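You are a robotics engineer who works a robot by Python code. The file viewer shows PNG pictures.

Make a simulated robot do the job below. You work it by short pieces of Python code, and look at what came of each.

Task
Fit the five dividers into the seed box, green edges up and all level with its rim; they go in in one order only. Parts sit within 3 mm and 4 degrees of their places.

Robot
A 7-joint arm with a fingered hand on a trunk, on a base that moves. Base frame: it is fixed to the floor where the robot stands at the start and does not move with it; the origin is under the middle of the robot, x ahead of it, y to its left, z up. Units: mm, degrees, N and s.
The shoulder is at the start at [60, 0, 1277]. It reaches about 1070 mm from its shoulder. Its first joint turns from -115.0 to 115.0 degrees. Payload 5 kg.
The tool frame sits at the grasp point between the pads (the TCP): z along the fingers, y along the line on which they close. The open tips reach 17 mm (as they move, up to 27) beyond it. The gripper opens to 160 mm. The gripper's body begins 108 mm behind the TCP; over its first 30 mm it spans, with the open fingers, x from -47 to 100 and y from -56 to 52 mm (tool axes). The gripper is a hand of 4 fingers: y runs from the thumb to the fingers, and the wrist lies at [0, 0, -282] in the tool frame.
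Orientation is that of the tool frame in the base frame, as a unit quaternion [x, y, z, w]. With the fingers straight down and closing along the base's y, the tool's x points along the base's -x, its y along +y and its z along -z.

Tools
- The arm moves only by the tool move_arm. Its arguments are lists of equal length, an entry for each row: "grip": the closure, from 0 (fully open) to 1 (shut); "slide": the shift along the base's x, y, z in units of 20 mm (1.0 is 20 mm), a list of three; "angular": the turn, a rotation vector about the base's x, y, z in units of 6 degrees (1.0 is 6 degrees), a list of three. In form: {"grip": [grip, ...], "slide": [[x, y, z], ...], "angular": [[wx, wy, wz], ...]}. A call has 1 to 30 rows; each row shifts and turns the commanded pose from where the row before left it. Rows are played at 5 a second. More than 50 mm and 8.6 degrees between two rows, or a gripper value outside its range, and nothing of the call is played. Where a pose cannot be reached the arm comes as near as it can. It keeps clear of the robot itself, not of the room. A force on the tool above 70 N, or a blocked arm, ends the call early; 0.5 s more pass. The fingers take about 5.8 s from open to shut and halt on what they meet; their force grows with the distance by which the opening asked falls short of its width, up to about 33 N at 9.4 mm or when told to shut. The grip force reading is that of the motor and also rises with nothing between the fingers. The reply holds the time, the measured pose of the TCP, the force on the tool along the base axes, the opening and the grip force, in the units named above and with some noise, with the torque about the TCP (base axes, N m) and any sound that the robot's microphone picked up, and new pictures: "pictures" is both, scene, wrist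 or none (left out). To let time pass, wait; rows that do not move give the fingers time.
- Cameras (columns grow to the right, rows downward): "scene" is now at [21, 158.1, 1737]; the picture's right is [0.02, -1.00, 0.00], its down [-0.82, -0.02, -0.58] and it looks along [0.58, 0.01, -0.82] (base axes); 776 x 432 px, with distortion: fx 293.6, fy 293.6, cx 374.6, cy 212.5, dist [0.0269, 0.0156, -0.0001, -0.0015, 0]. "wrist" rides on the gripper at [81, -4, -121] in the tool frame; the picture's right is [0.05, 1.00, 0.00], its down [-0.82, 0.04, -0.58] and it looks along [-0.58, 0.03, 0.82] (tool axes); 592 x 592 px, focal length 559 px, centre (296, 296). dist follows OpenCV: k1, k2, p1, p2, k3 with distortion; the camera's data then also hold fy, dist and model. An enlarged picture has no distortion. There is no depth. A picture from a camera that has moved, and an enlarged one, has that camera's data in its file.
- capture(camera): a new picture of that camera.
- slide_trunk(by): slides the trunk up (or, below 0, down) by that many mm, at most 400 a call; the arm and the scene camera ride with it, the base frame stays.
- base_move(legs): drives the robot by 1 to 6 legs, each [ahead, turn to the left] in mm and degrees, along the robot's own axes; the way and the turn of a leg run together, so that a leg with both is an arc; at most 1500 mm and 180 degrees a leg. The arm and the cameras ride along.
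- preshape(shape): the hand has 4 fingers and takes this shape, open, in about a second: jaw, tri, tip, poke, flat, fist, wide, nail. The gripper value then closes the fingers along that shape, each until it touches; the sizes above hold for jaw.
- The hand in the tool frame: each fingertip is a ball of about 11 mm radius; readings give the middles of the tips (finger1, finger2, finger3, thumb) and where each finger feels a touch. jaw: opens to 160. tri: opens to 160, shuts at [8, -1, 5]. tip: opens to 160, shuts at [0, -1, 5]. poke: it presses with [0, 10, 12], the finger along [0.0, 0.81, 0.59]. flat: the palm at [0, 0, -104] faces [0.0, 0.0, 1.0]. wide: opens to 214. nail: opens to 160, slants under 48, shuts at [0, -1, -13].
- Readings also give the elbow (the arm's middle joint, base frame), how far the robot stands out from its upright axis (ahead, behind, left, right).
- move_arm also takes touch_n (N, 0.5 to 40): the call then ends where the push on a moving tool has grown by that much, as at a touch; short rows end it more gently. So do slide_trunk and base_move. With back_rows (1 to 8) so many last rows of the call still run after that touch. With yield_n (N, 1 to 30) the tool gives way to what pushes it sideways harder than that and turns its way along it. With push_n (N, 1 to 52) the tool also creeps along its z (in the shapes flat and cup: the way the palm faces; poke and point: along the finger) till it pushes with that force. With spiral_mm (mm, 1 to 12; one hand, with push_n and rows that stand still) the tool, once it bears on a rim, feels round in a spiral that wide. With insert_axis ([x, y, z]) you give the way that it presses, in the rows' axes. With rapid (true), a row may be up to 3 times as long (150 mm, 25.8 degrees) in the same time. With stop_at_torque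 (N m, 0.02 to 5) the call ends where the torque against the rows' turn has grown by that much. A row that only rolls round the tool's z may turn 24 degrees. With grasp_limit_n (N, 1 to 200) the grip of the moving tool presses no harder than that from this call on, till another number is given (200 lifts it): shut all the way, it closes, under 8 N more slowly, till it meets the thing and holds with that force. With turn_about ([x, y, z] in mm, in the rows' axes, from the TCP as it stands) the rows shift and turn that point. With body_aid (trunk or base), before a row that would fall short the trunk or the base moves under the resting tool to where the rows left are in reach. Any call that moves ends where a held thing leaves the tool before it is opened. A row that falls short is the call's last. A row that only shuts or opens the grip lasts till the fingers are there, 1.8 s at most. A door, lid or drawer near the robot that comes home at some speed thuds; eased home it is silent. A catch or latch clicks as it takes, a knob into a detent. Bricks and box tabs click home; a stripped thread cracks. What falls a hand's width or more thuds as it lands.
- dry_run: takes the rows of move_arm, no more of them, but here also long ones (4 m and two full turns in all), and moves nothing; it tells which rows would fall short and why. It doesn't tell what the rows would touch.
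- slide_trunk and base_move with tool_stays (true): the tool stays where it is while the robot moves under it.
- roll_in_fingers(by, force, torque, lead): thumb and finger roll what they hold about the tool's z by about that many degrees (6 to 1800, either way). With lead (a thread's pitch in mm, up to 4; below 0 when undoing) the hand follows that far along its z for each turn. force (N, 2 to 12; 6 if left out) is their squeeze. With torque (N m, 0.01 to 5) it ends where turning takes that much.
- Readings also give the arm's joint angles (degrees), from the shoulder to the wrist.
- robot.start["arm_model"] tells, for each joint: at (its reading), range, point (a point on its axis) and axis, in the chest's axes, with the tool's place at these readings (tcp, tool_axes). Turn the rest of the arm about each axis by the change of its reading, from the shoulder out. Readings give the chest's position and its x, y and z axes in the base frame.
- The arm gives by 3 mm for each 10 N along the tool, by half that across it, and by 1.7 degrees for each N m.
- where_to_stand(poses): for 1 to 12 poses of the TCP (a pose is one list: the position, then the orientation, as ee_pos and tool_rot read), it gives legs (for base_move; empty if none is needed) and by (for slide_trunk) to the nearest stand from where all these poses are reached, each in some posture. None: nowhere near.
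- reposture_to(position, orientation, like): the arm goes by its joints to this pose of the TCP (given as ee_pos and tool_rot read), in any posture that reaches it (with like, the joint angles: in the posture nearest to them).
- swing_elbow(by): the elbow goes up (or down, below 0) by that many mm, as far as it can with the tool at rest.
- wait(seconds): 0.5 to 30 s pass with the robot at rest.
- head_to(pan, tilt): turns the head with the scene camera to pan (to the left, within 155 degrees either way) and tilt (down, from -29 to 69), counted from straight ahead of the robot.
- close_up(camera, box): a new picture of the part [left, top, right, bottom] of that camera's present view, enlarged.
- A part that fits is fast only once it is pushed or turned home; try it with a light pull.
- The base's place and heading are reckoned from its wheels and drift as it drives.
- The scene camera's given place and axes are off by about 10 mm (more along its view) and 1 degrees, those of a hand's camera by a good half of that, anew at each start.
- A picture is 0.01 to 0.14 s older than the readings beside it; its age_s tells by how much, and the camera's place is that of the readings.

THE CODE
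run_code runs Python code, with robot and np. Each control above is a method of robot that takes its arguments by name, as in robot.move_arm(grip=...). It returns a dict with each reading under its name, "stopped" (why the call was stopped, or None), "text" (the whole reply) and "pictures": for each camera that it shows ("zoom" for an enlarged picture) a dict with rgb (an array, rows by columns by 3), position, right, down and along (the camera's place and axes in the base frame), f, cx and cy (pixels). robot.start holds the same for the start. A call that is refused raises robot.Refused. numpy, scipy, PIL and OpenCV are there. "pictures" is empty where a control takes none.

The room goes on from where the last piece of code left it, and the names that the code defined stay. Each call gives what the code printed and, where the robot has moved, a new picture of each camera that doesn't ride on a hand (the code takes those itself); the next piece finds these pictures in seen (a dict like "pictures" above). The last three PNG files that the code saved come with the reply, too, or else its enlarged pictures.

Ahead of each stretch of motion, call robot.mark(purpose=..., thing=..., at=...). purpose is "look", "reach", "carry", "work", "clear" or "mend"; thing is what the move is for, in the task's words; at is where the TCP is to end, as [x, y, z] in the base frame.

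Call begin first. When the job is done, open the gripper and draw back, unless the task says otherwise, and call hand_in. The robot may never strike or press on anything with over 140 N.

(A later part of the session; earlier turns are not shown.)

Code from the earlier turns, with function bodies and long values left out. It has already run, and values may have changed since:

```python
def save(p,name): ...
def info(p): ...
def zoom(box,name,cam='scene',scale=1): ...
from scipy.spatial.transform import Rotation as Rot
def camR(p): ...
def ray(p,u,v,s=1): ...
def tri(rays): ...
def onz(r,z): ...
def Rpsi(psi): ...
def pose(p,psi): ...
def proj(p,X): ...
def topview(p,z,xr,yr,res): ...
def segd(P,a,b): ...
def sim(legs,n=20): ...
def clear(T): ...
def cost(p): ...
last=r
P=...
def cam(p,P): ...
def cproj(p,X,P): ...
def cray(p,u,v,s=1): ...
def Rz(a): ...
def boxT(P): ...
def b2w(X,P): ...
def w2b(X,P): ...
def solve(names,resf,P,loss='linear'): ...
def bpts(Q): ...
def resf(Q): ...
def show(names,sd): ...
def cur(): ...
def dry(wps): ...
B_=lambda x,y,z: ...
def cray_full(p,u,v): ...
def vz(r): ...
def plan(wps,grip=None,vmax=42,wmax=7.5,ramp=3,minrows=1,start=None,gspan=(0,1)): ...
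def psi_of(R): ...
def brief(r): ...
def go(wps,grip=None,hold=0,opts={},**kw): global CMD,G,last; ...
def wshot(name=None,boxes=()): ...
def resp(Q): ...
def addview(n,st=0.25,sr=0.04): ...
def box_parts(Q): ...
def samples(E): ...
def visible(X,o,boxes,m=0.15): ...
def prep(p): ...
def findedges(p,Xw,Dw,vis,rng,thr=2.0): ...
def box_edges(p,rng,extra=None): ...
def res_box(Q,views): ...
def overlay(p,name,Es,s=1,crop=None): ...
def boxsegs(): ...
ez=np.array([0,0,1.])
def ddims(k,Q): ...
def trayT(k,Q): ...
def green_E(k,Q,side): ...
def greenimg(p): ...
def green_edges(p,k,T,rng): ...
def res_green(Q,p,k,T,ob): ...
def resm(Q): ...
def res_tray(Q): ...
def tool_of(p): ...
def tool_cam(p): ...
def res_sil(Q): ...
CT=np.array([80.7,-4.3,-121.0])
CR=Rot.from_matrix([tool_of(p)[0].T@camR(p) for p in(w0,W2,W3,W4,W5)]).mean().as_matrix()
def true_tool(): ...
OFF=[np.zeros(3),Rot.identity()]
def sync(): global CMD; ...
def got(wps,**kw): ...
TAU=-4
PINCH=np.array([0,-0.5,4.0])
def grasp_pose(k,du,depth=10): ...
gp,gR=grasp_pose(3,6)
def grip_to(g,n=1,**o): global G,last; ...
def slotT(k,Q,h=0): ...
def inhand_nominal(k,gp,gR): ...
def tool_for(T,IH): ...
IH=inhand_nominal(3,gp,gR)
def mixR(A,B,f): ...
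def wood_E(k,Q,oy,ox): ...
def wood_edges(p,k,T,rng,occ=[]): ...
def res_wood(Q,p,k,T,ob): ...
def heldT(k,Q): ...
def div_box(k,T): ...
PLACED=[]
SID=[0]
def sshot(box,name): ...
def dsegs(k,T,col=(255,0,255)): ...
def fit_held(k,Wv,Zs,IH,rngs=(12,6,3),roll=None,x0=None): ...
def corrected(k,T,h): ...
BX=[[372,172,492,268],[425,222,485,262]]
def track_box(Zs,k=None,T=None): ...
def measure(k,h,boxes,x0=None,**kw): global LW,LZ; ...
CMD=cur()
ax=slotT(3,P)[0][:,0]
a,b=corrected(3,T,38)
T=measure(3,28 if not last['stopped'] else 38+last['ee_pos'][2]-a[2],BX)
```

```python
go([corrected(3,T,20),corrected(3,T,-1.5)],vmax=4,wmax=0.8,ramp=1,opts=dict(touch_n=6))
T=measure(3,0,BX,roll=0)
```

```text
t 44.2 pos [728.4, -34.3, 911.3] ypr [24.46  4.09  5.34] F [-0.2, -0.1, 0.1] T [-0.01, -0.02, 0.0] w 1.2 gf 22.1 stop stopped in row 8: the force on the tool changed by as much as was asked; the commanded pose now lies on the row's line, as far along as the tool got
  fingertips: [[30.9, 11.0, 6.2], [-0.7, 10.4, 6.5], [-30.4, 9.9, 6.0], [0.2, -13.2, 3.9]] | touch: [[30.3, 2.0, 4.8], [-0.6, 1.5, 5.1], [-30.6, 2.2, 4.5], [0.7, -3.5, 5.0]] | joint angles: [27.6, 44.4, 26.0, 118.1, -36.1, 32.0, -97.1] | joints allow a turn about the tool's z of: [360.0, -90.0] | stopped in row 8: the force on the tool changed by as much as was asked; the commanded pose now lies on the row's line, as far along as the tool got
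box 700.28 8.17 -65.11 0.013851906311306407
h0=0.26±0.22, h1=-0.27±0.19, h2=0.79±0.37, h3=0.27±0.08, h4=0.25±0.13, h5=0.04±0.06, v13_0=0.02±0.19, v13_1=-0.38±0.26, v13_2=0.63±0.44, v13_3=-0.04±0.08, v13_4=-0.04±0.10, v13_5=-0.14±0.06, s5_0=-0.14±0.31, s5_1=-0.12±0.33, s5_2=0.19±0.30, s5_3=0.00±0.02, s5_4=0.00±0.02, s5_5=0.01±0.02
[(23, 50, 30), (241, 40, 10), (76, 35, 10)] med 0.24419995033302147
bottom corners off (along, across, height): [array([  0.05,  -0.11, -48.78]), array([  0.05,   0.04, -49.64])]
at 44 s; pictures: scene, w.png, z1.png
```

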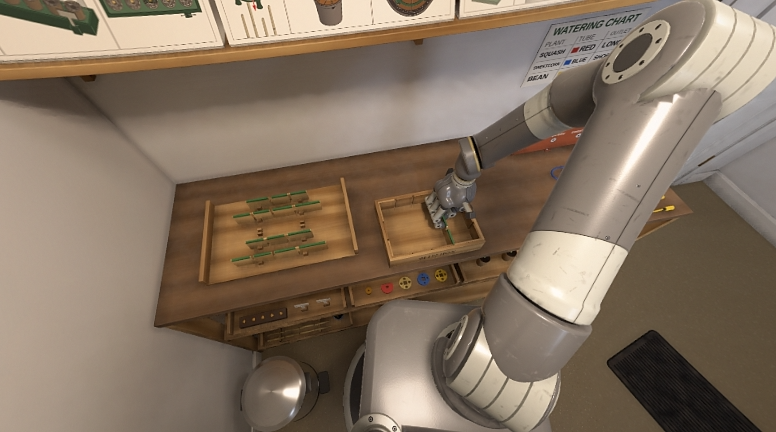

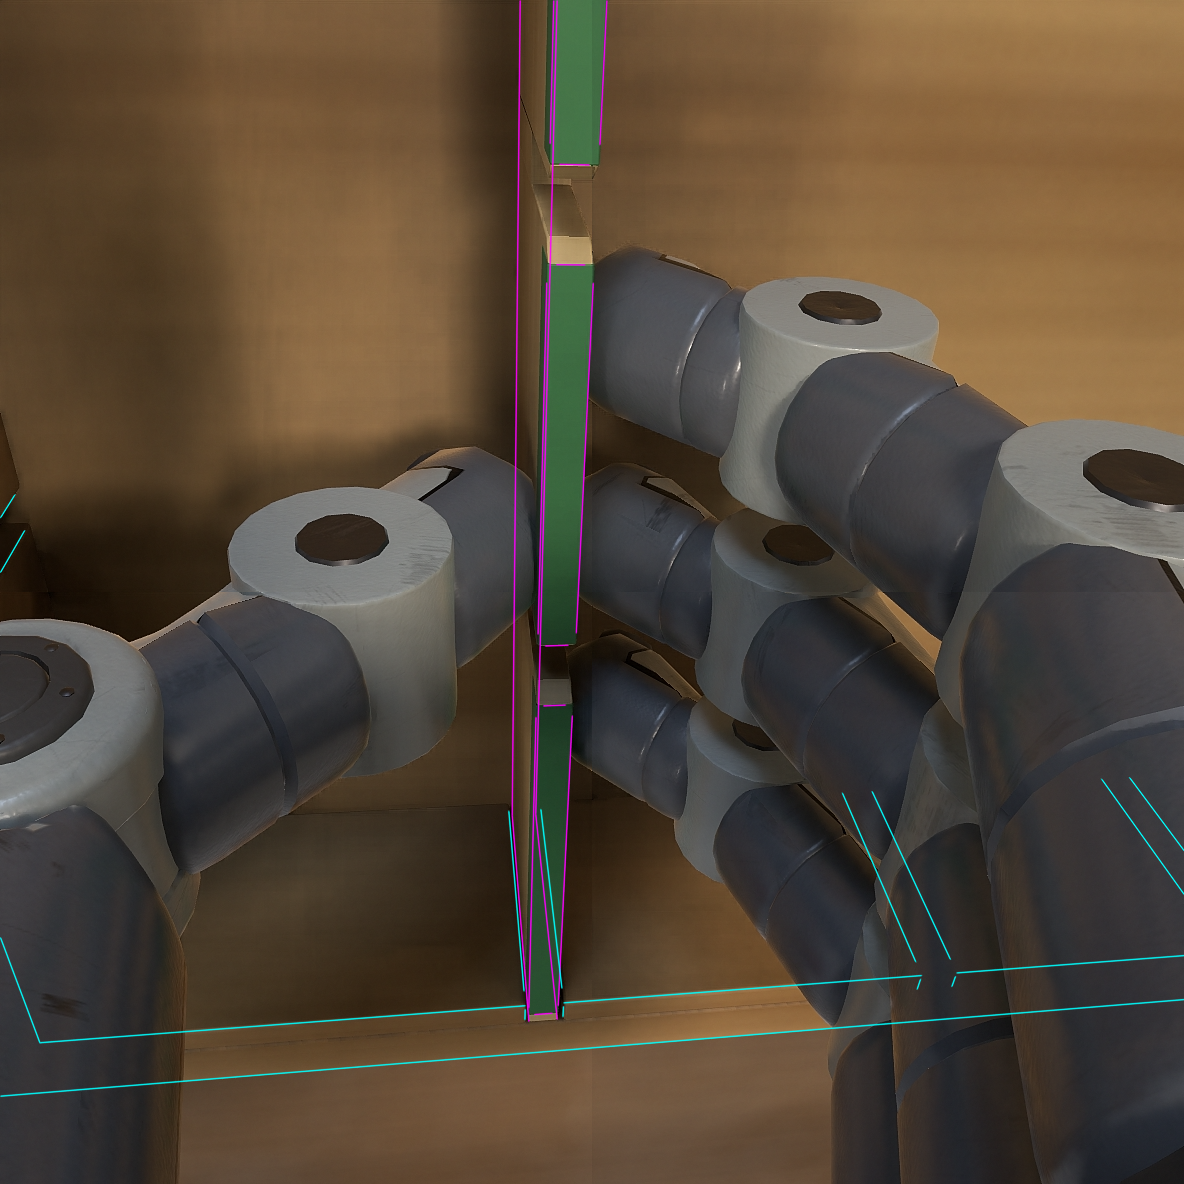

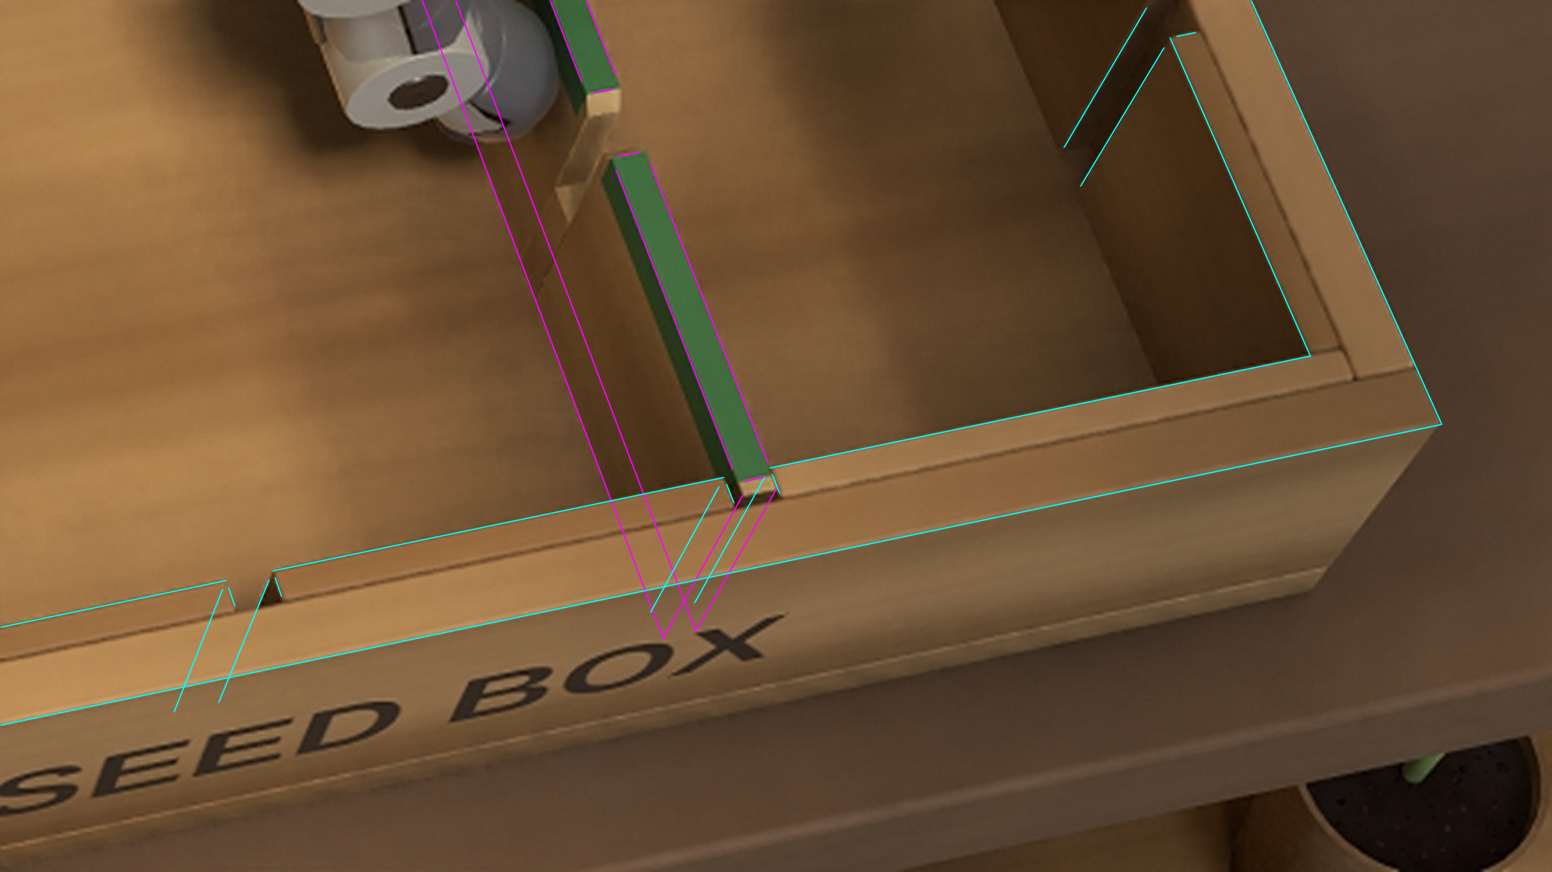

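```python
GO=1-14/160
def leave_to(k,du,tau,top=60,depth=10):
    global CMD,TAU,gp,gR
    if CMD is None: CMD=cur()
    p,R=CMD;TAU=tau
    robot.mark(purpose="clear",thing="divider in the seed box",at=(p+32*ez).tolist())
    grip_to(GO)
    go([(p+32*ez,R)],vmax=14,ramp=1)
    gp,gR=grasp_pose(k,du,depth);e=gp+34*ez
    robot.mark(purpose="reach",thing=NAME[k],at=gp.tolist())
    go([(p+(e-p)*[.1,.1,0]+top*ez,mixR(R,gR,.08)),(p+(e-p)*[.9,.9,0]+top*ez,mixR(R,gR,.95)),(e,gR)],vmax=42,wmax=7.5,hold=1)
def tray_look(k,ks):
    global gp,gR
    Wv=wshot();nm=addview(Wv['id'],1.0,0.15)
    for rng in(12,6,3):
        ob={j:green_edges(Wv,j,trayT(j,P),rng) for j in ks}
        f=lambda Q:np.concatenate([res_green(Q,Wv,j,trayT(j,Q),o) for j,o in ob.items()])
        sd=solve(nm,f,P,loss=max(1,rng/3))
    show(nm,sd);print({j:(len(o[1]),round(float(np.median(abs(res_green(P,Wv,j,trayT(j,P),o)))),2)) for j,o in ob.items() if len(o[1])})
    d=np.array([P[n] for n in nm]);R=Rot.from_rotvec(d[3:],degrees=True).as_matrix()@camR(Wv)@CR.T;t=np.array(Wv['position'])+d[:3]-R@CT
    OFF[0]=CMD[0]-t;OFF[1]=CMD[1]*Rot.from_matrix(R).inv();print('cmd-true',OFF[0],OFF[1].as_rotvec(degrees=True))
    overlay(Wv,'w.png',[dsegs(j,trayT(j,P)) for j in ks]);return Wv
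NAME={5:"second divider (long, slots up, up, down)",1:"third divider (short, slots down, up)",2:"fourth divider (long, slots down, up, down)",4:"fifth divider (short, both slots down)"}
leave_to(5,-2,-6.5);PLACED=[3]
Wv=tray_look(5,[5,4])
z=sshot([368,180,490,270],'z1.png')
```

```text
t 45.4 pos [728.5, -34.3, 911.0] ypr [24.58  3.96  5.24] F [0.8, 0.4, 0.3] T [0.0, 0.02, -0.01] w 14.0 gf 0.1 stop None
  mean force: [0.19, 0.05, 0.78] | fingertips: [[30.2, 17.7, 6.7], [0.1, 17.3, 6.1], [-30.7, 16.4, 6.2], [0.0, -18.9, 3.7]] | joint angles: [27.6, 44.4, 26.0, 118.1, -36.2, 32.0, -97.2] | joints allow a turn about the tool's z of: [360.0, -90.0]
t 46.4 pos [728.1, -36.6, 942.5] ypr [24.58  3.96  5.24] F [0.4, 0.2, 0.3] T [0.0, 0.0, 0.01] w 13.9 gf 0.1 stop None
  fingertips: [[30.2, 17.7, 6.7], [0.6, 18.0, 6.5], [-30.7, 16.4, 6.2], [0.3, -20.2, 4.2]] | joint angles: [30.1, 40.4, 28.8, 119.1, -34.9, 35.7, -99.9] | joints allow a turn about the tool's z of: [360.0, -90.0]
t 50.4 pos [499.3, 428.4, 946.1] ypr [-64.92  -5.79   2.7 ] F [-0.2, 0.0, -0.3] T [0.0, -0.02, 0.0] w 13.9 gf 0.0 stop None
  fingertips: [[30.2, 17.7, 6.7], [0.6, 18.0, 6.5], [-30.7, 16.4, 6.2], [0.3, -20.2, 4.2]] | joint angles: [-67.4, 42.2, -6.8, 105.7, -8.2, 32.2, 37.3] | joints allow a turn about the tool's z of: [190.0, -250.0]
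v14_0=1.39±0.29, v14_1=-0.04±0.16, v14_2=0.60±0.21, v14_3=-0.00±0.05, v14_4=-0.06±0.11, v14_5=0.08±0.02
{5: (75, 0.17), 4: (18, 0.16)}
cmd-true [-0.77 -0.5  -1.21] [ 0.06 -0.   -0.07]
at 50 s; pictures: scene, w.png, z1.png
```

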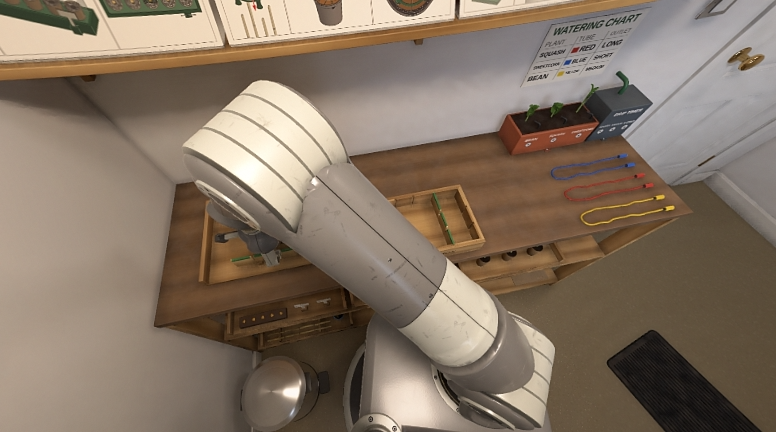

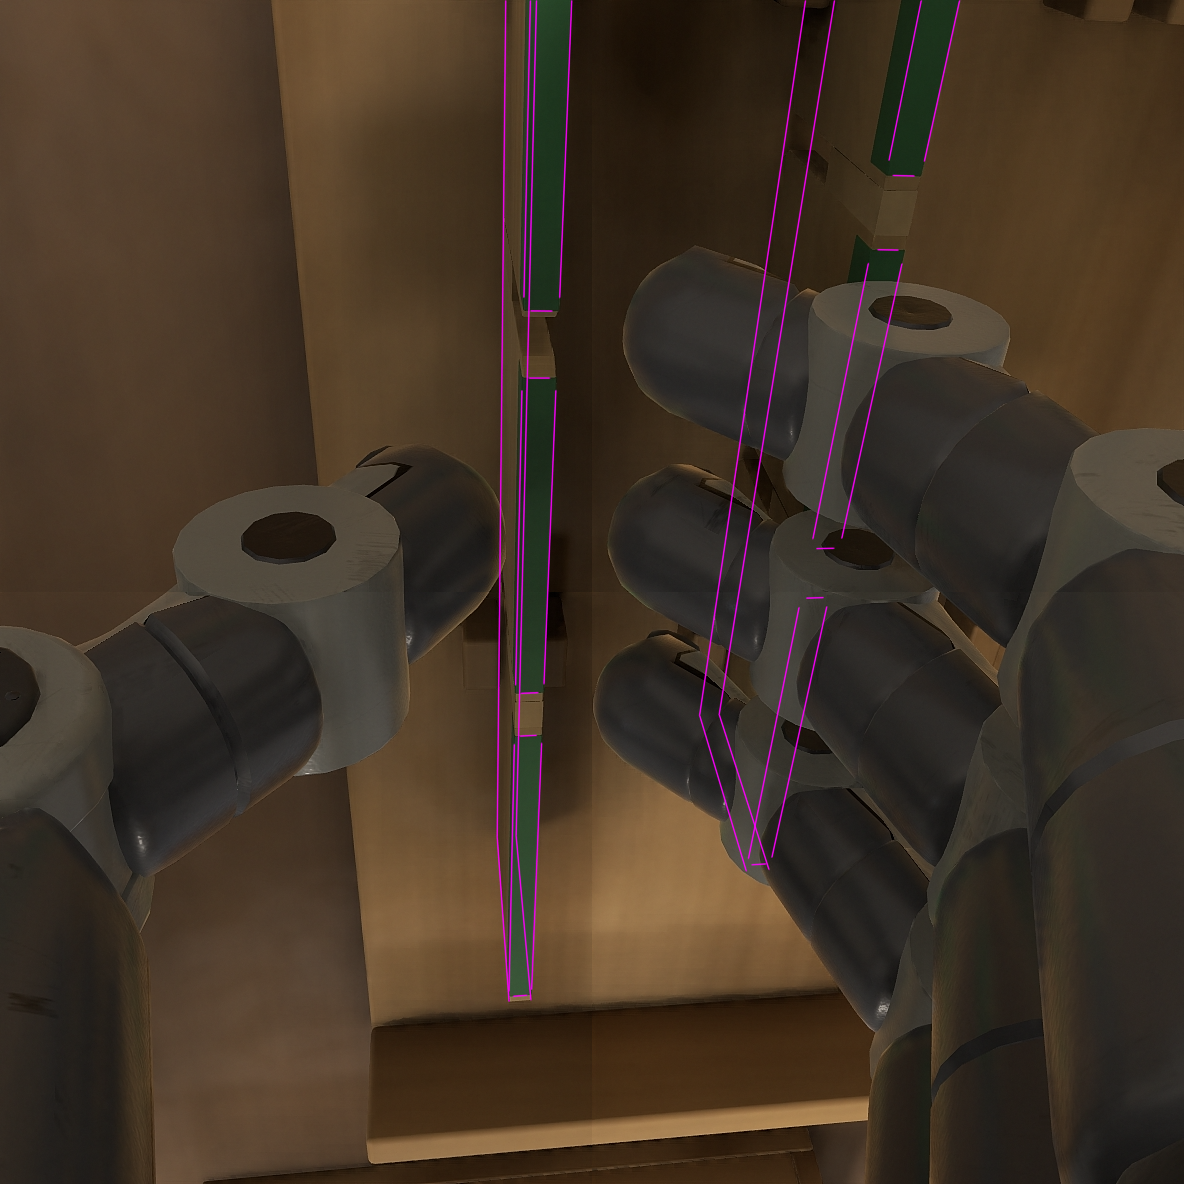

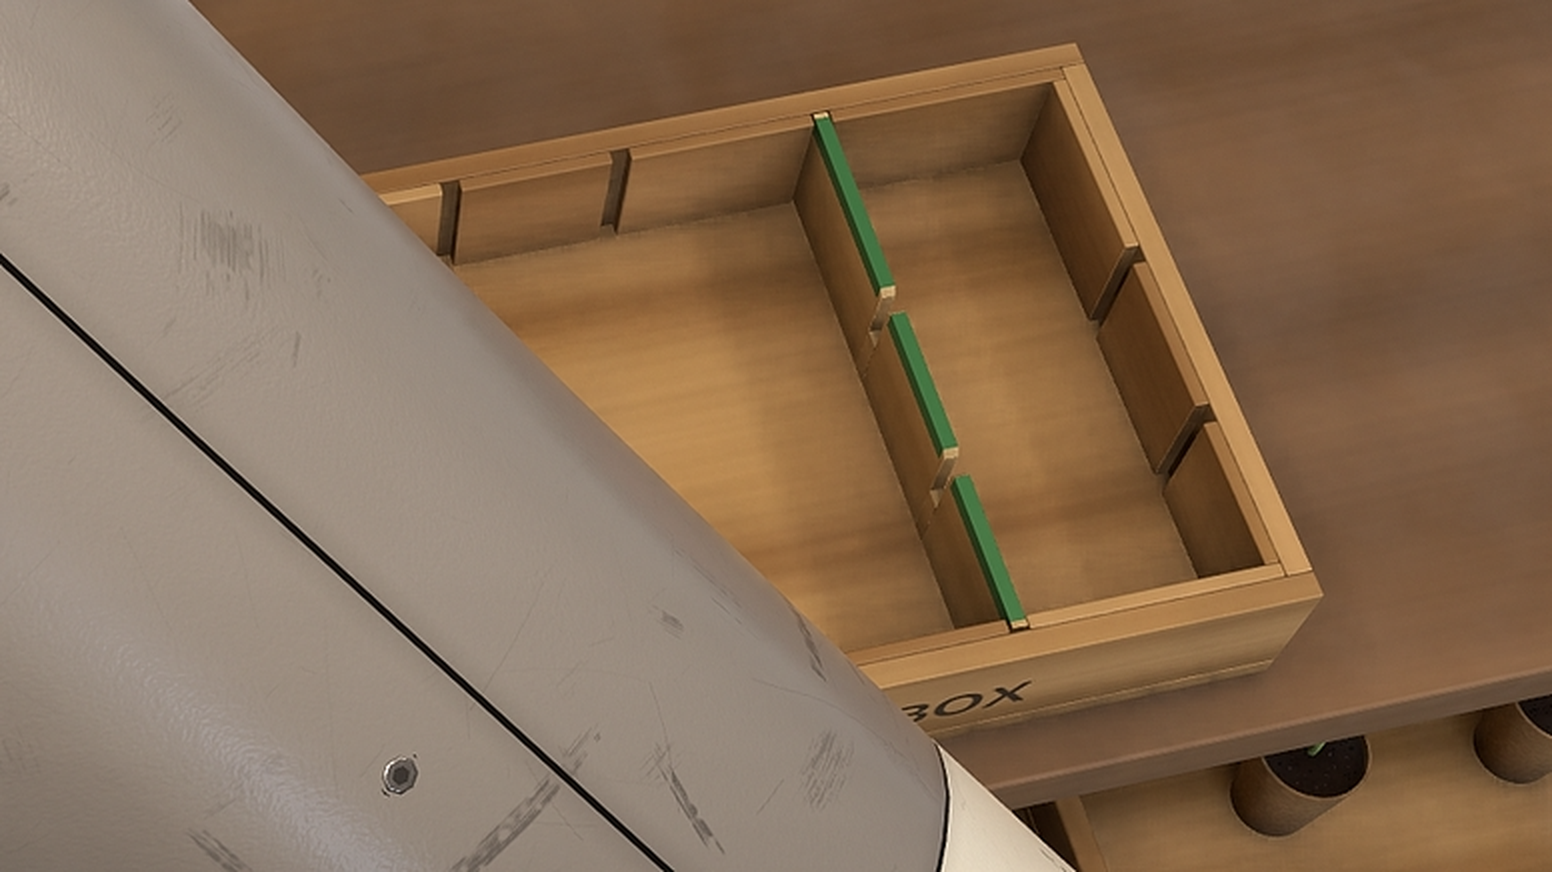

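```python
def take(k):
    got([(gp+18*ez,gR),(gp,gR)],vmax=12,wmax=2.5,ramp=1,opts=dict(touch_n=8))
    if last['stopped']: return False
    grip_to(1.0,2,grasp_limit_n=28);return True
def carry(k,roll_in_hand=0,h=59,up=86):
    global IH
    IH=inhand_nominal(k,gp,gR)
    if roll_in_hand:
        dR=Rot.from_euler('x',roll_in_hand,degrees=True).as_matrix();IH=(dR@IH[0],PINCH+dR@(IH[1]-PINCH))
    hp,hR=tool_for(slotT(k,P,h),IH);t,R=CMD
    robot.mark(purpose="carry",thing=NAME[k],at=(hp-h*ez).tolist())
    go([(t+22*ez,R)],vmax=10,ramp=1)
    if last['stopped']: return
    go([(t+60*ez,R),(t+(hp-t)*[.12,.12,0]+up*ez,mixR(R,hR,.08)),(t+(hp-t)*[.85,.85,0]+(up+12)*ez,mixR(R,hR,.92)),(hp+18*ez,hR),(hp,hR)],vmax=36,wmax=6.5,ramp=4,hold=2)
take(5);Wv=wshot('w.png')
```

```text
t 52.1 pos [502.0, 426.1, 910.7] ypr [-65.09  -5.83   2.54] F [-0.6, 1.4, -0.2] T [-0.03, 0.03, 0.01] w 13.9 gf 0.0 stop None
  fingertips: [[30.2, 17.7, 6.7], [0.6, 18.0, 6.5], [-30.7, 16.4, 6.2], [0.3, -20.2, 4.2]] | joint angles: [-67.0, 46.3, -6.4, 105.2, -7.0, 28.1, 38.4] | joints allow a turn about the tool's z of: [190.0, -250.0]
t 53.5 pos [501.7, 425.9, 911.0] ypr [-65.09  -5.74   2.6 ] F [0.2, 1.5, 0.2] T [0.0, -0.02, -0.01] w 1.2 gf 27.8 stop None
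  mean force: [-0.06, -0.07, 0.23] | fingertips: [[29.5, 10.2, 6.4], [0.7, 8.6, 6.0], [-29.6, 8.9, 5.8], [-0.2, -12.5, 3.6]] | touch: [[30.3, 2.5, 5.5], [0.0, 2.2, 5.1], [-29.5, 1.0, 4.8], [-0.3, -2.5, 3.5]] | joint angles: [-67.0, 46.3, -6.4, 105.3, -7.0, 28.1, 38.4] | joints allow a turn about the tool's z of: [190.0, -250.0]
at 54 s; pictures: scene, w.png
```

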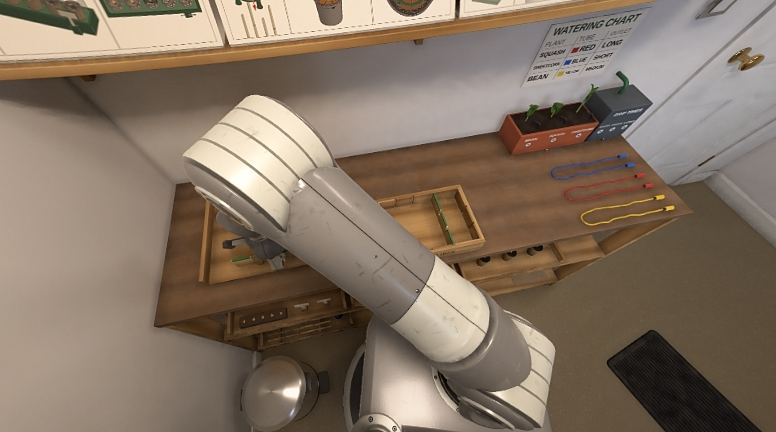

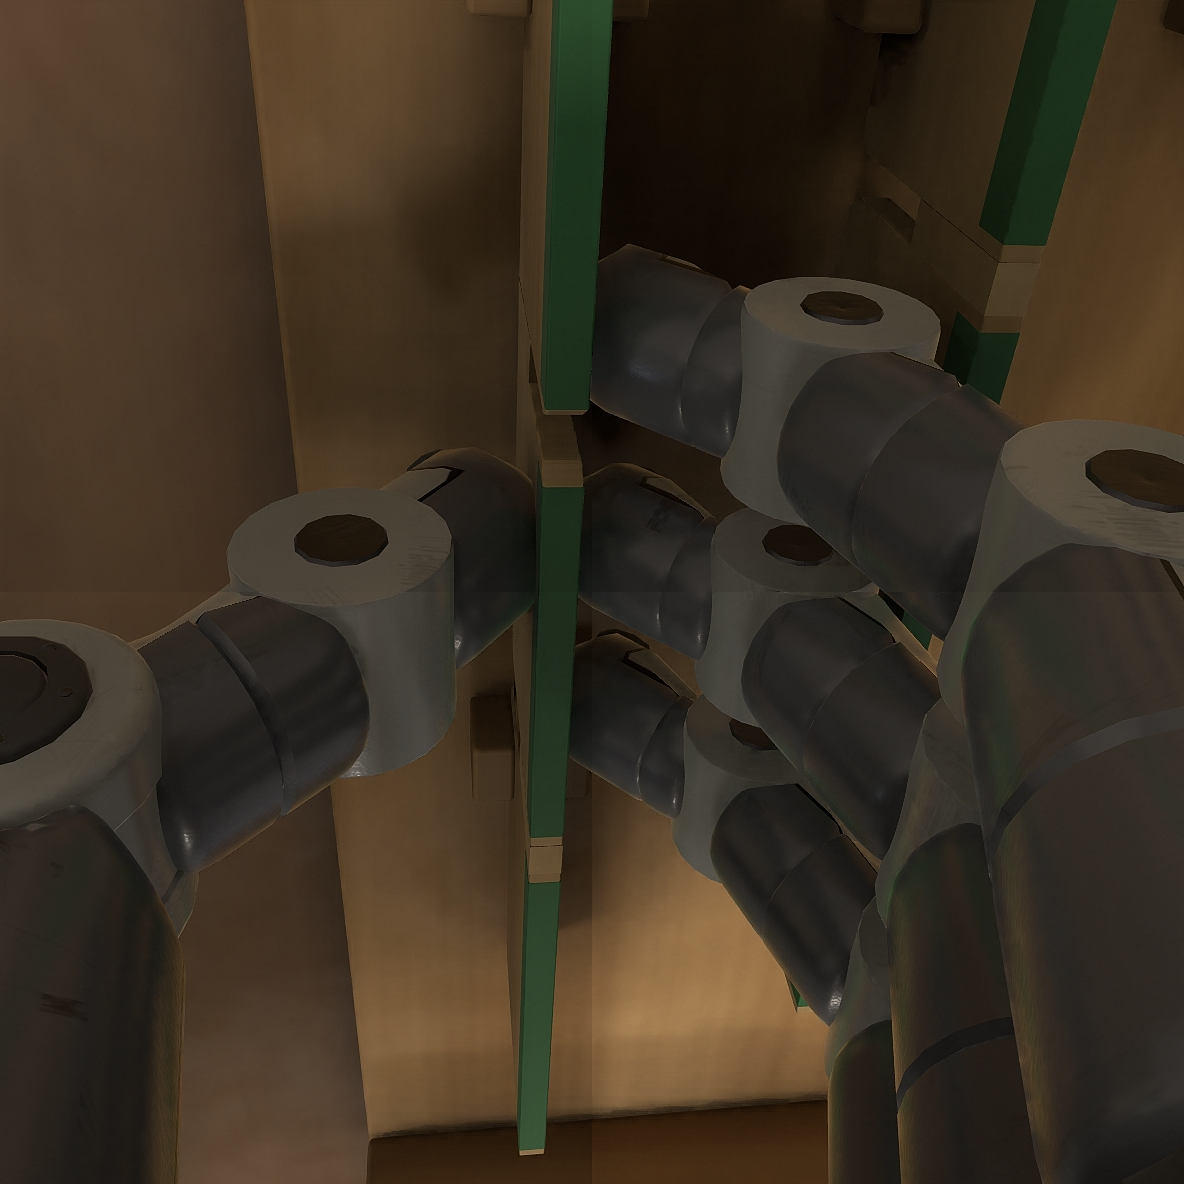

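```python
carry(5)
BX5=[[366,172,496,272],[372,222,422,256],[440,208,490,242]]
T=measure(5,59,BX5,rngs=(20,12,6,3))
```

```text
t 54.5 pos [501.8, 427.9, 933.0] ypr [-65.08  -5.8    2.7 ] F [0.3, 0.1, 0.3] T [0.01, 0.0, -0.05] w 1.2 gf 28.1 stop None
  fingertips: [[29.4, 8.5, 5.7], [0.7, 8.6, 6.0], [-29.6, 8.9, 5.8], [-0.2, -12.5, 3.6]] | touch: [[29.9, 2.7, 4.9], [0.1, 2.1, 4.5], [-29.3, 0.8, 5.2], [-0.2, -2.9, 3.4]] | joint angles: [-67.2, 43.7, -6.6, 105.7, -7.7, 30.4, 37.7] | joints allow a turn about the tool's z of: [190.0, -250.0]
t 59.0 pos [661.8, -7.2, 972.7] ypr [-65.1   -5.71   2.34] F [0.9, 0.0, 0.0] T [0.01, -0.05, 0.01] w 1.2 gf 27.9 stop None
  mean force: [0.32, 0.55, -0.63] | fingertips: [[30.3, 9.9, 5.6], [0.7, 8.6, 6.0], [-29.6, 8.9, 5.8], [-0.2, -12.5, 3.6]] | touch: [[30.4, 1.2, 5.3], [0.1, 2.1, 5.2], [-30.0, 1.6, 4.7], [0.3, -2.9, 3.4]] | joint angles: [-1.1, 23.9, 1.6, 138.1, -0.1, 13.7, -21.3] | joints allow a turn about the tool's z of: [270.0, -210.0]
box 700.27 8.03 -65.10 0.027307966825403644
roll scan -0.19999999999999396 951.59894 388.13394
h0=-1.19±0.06, h1=-1.05±0.07, h2=61.86±0.12, h3=-0.06±0.05, h4=-0.28±0.04, h5=0.02±0.02, v16_0=-0.15±0.15, v16_1=-0.98±0.12, v16_2=-0.45±0.13, v16_3=-0.04±0.04, v16_4=-0.10±0.04, v16_5=-0.08±0.02, s6_0=-0.08±0.29, s6_1=-0.04±0.31, s6_2=0.46±0.25, s6_3=-0.00±0.02, s6_4=0.01±0.02, s6_5=-0.00±0.01
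[(73, 68, 33), (237, 76, 56), (54, 53, 32), (40, 18, 21)] med 0.21765036022531037
bottom corners off (along, across, height): [array([-0.94, -1.14, 11.17]), array([-0.94, -1.06, 12.54])]
at 59 s; pictures: scene, w.png, z1.png, z2.png
```

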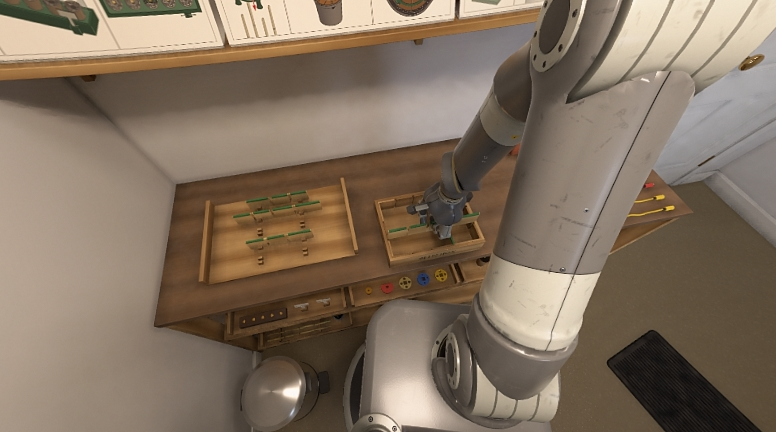

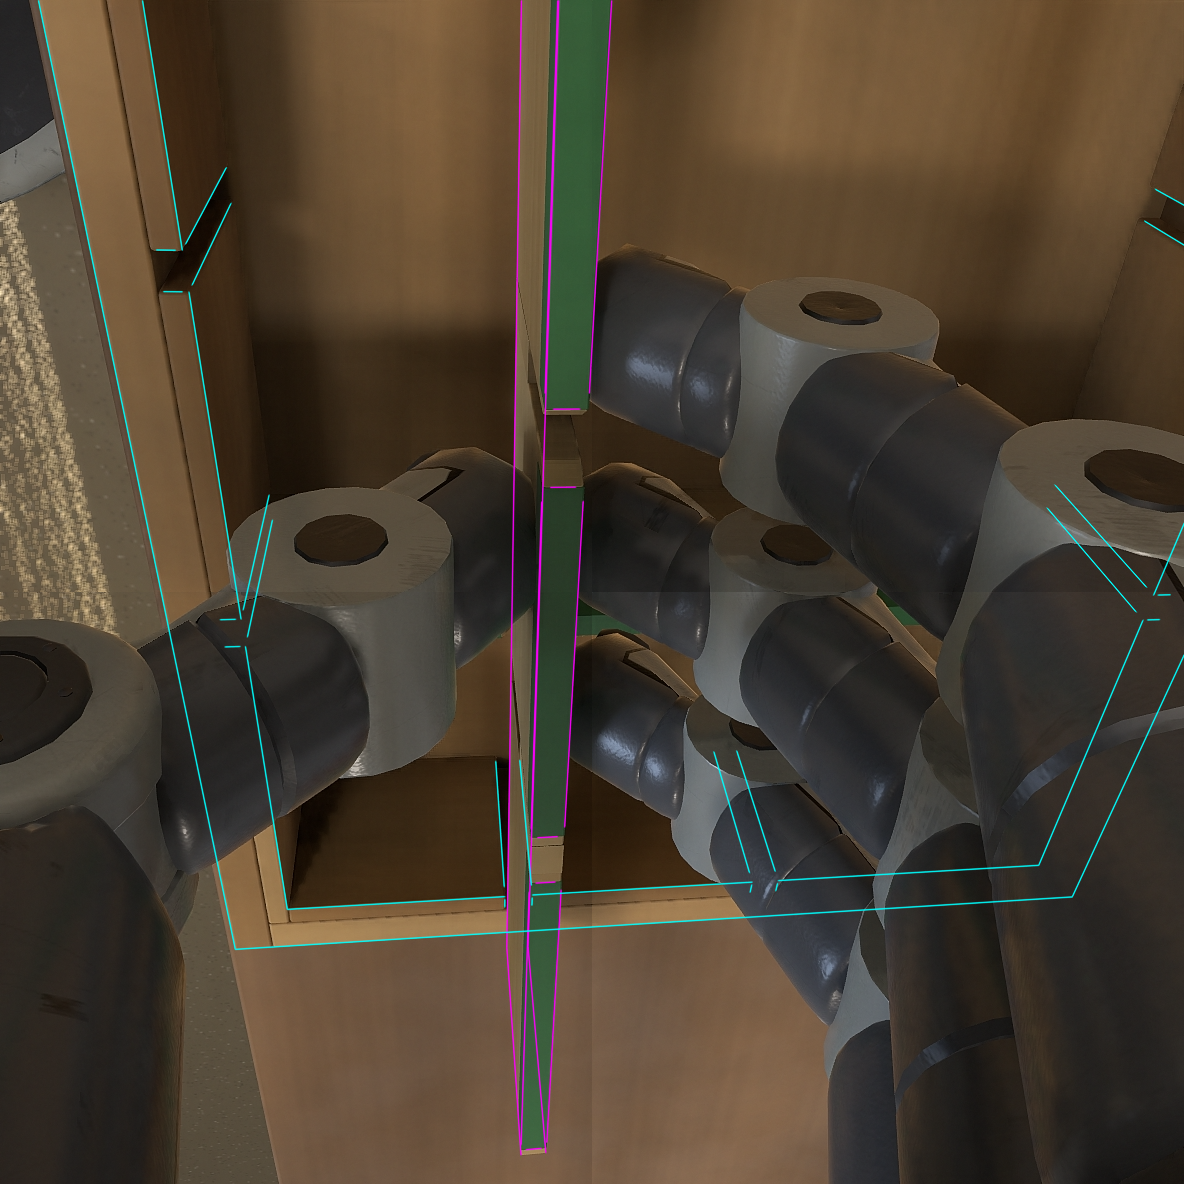

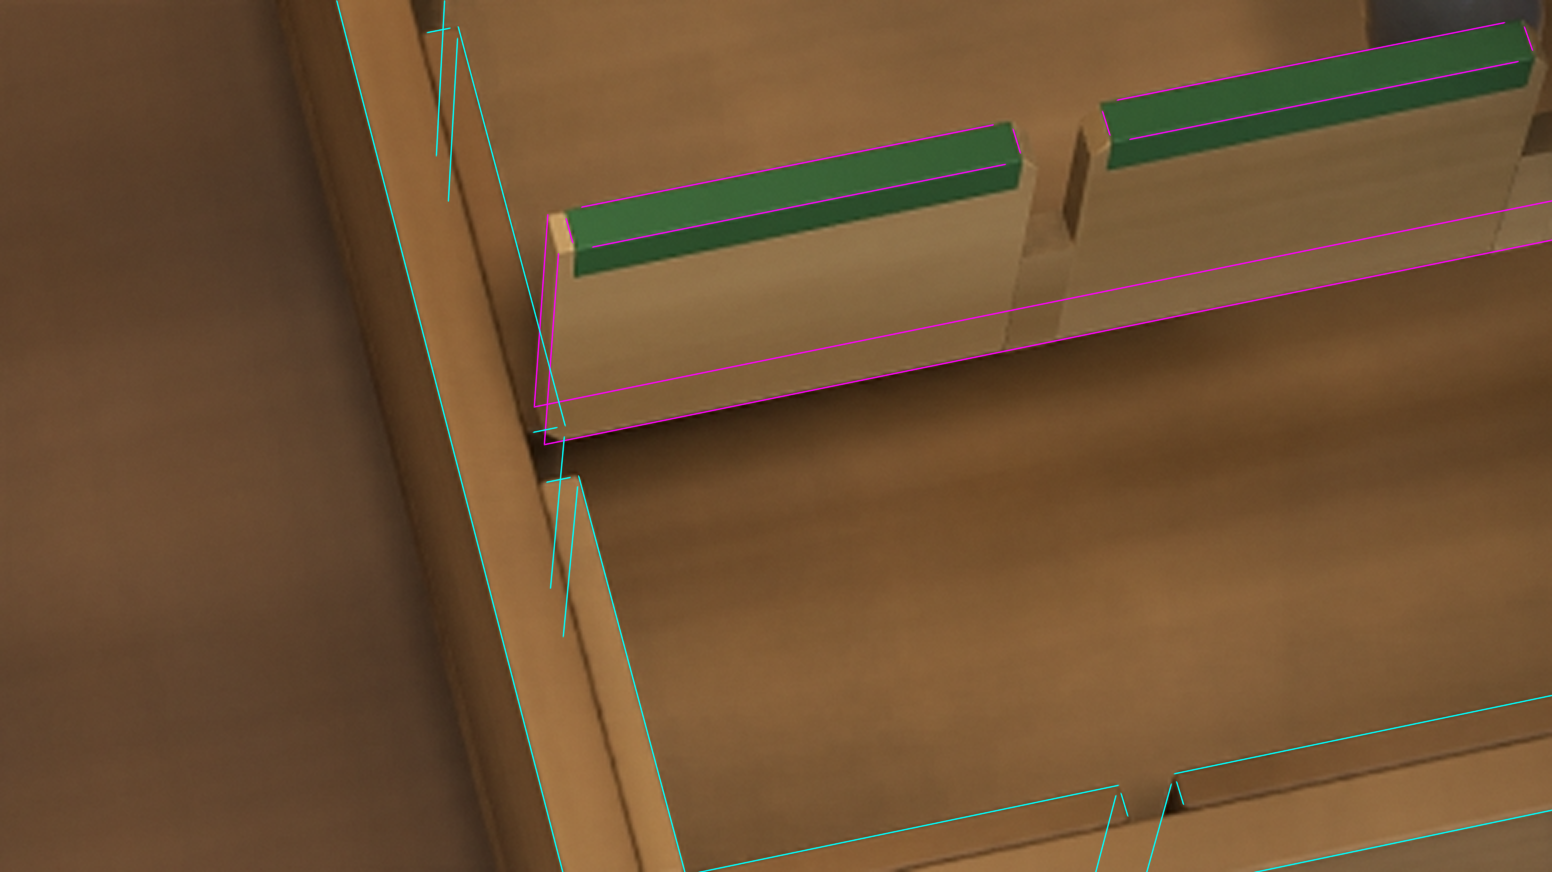

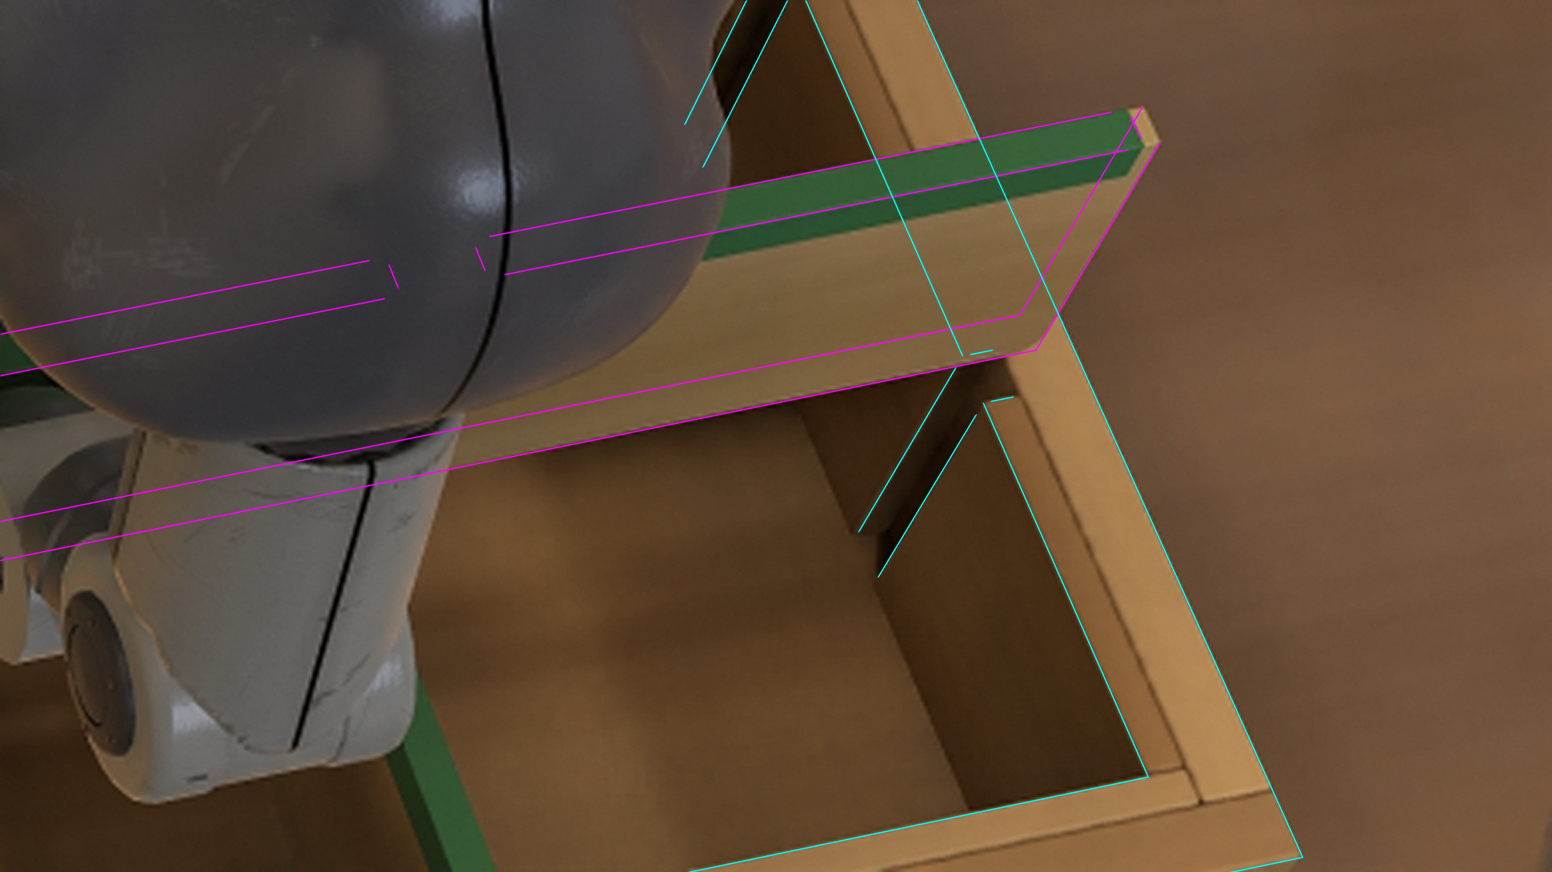

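```python
go([corrected(5,T,56),corrected(5,T,51.5)],vmax=3.5,wmax=1,ramp=1,hold=1)
T=measure(5,51.5,BX5,roll=0)
```

```text
t 60.1 pos [663.7, -7.1, 962.5] ypr [-65.06  -5.73   3.01] F [-0.4, -0.5, -0.5] T [0.02, 0.05, 0.01] w 1.2 gf 28.3 stop None
  fingertips: [[30.3, 9.9, 5.6], [0.7, 8.6, 6.0], [-29.6, 8.9, 5.8], [-0.2, -12.5, 3.6]] | touch: [[30.1, 2.1, 5.7], [-0.2, 1.1, 4.8], [-29.4, 0.2, 4.6], [-0.1, -2.7, 3.7]] | joint angles: [0.4, 25.8, 2.8, 137.6, 0.8, 12.2, -21.8] | joints allow a turn about the tool's z of: [270.0, -210.0]
box 700.26 8.02 -65.10 0.013071582974813221
h0=-0.68±0.06, h1=1.00±0.07, h2=51.75±0.12, h3=0.15±0.05, h4=-0.40±0.04, h5=-0.66±0.02, v17_0=1.20±0.15, v17_1=0.94±0.12, v17_2=0.62±0.15, v17_3=0.02±0.04, v17_4=-0.14±0.04, v17_5=-0.01±0.02, s7_0=-0.09±0.29, s7_1=-0.05±0.31, s7_2=0.31±0.25, s7_3=0.00±0.02, s7_4=0.01±0.02, s7_5=-0.00±0.02
[(71, 69, 33), (227, 76, 55), (49, 53, 31), (37, 17, 21)] med 0.22454604466987657
bottom corners off (along, across, height): [array([-0.32,  2.75,  0.78]), array([-0.35, -0.5 ,  2.72])]
at 60 s; pictures: scene, w.png, z1.png, z2.png
```

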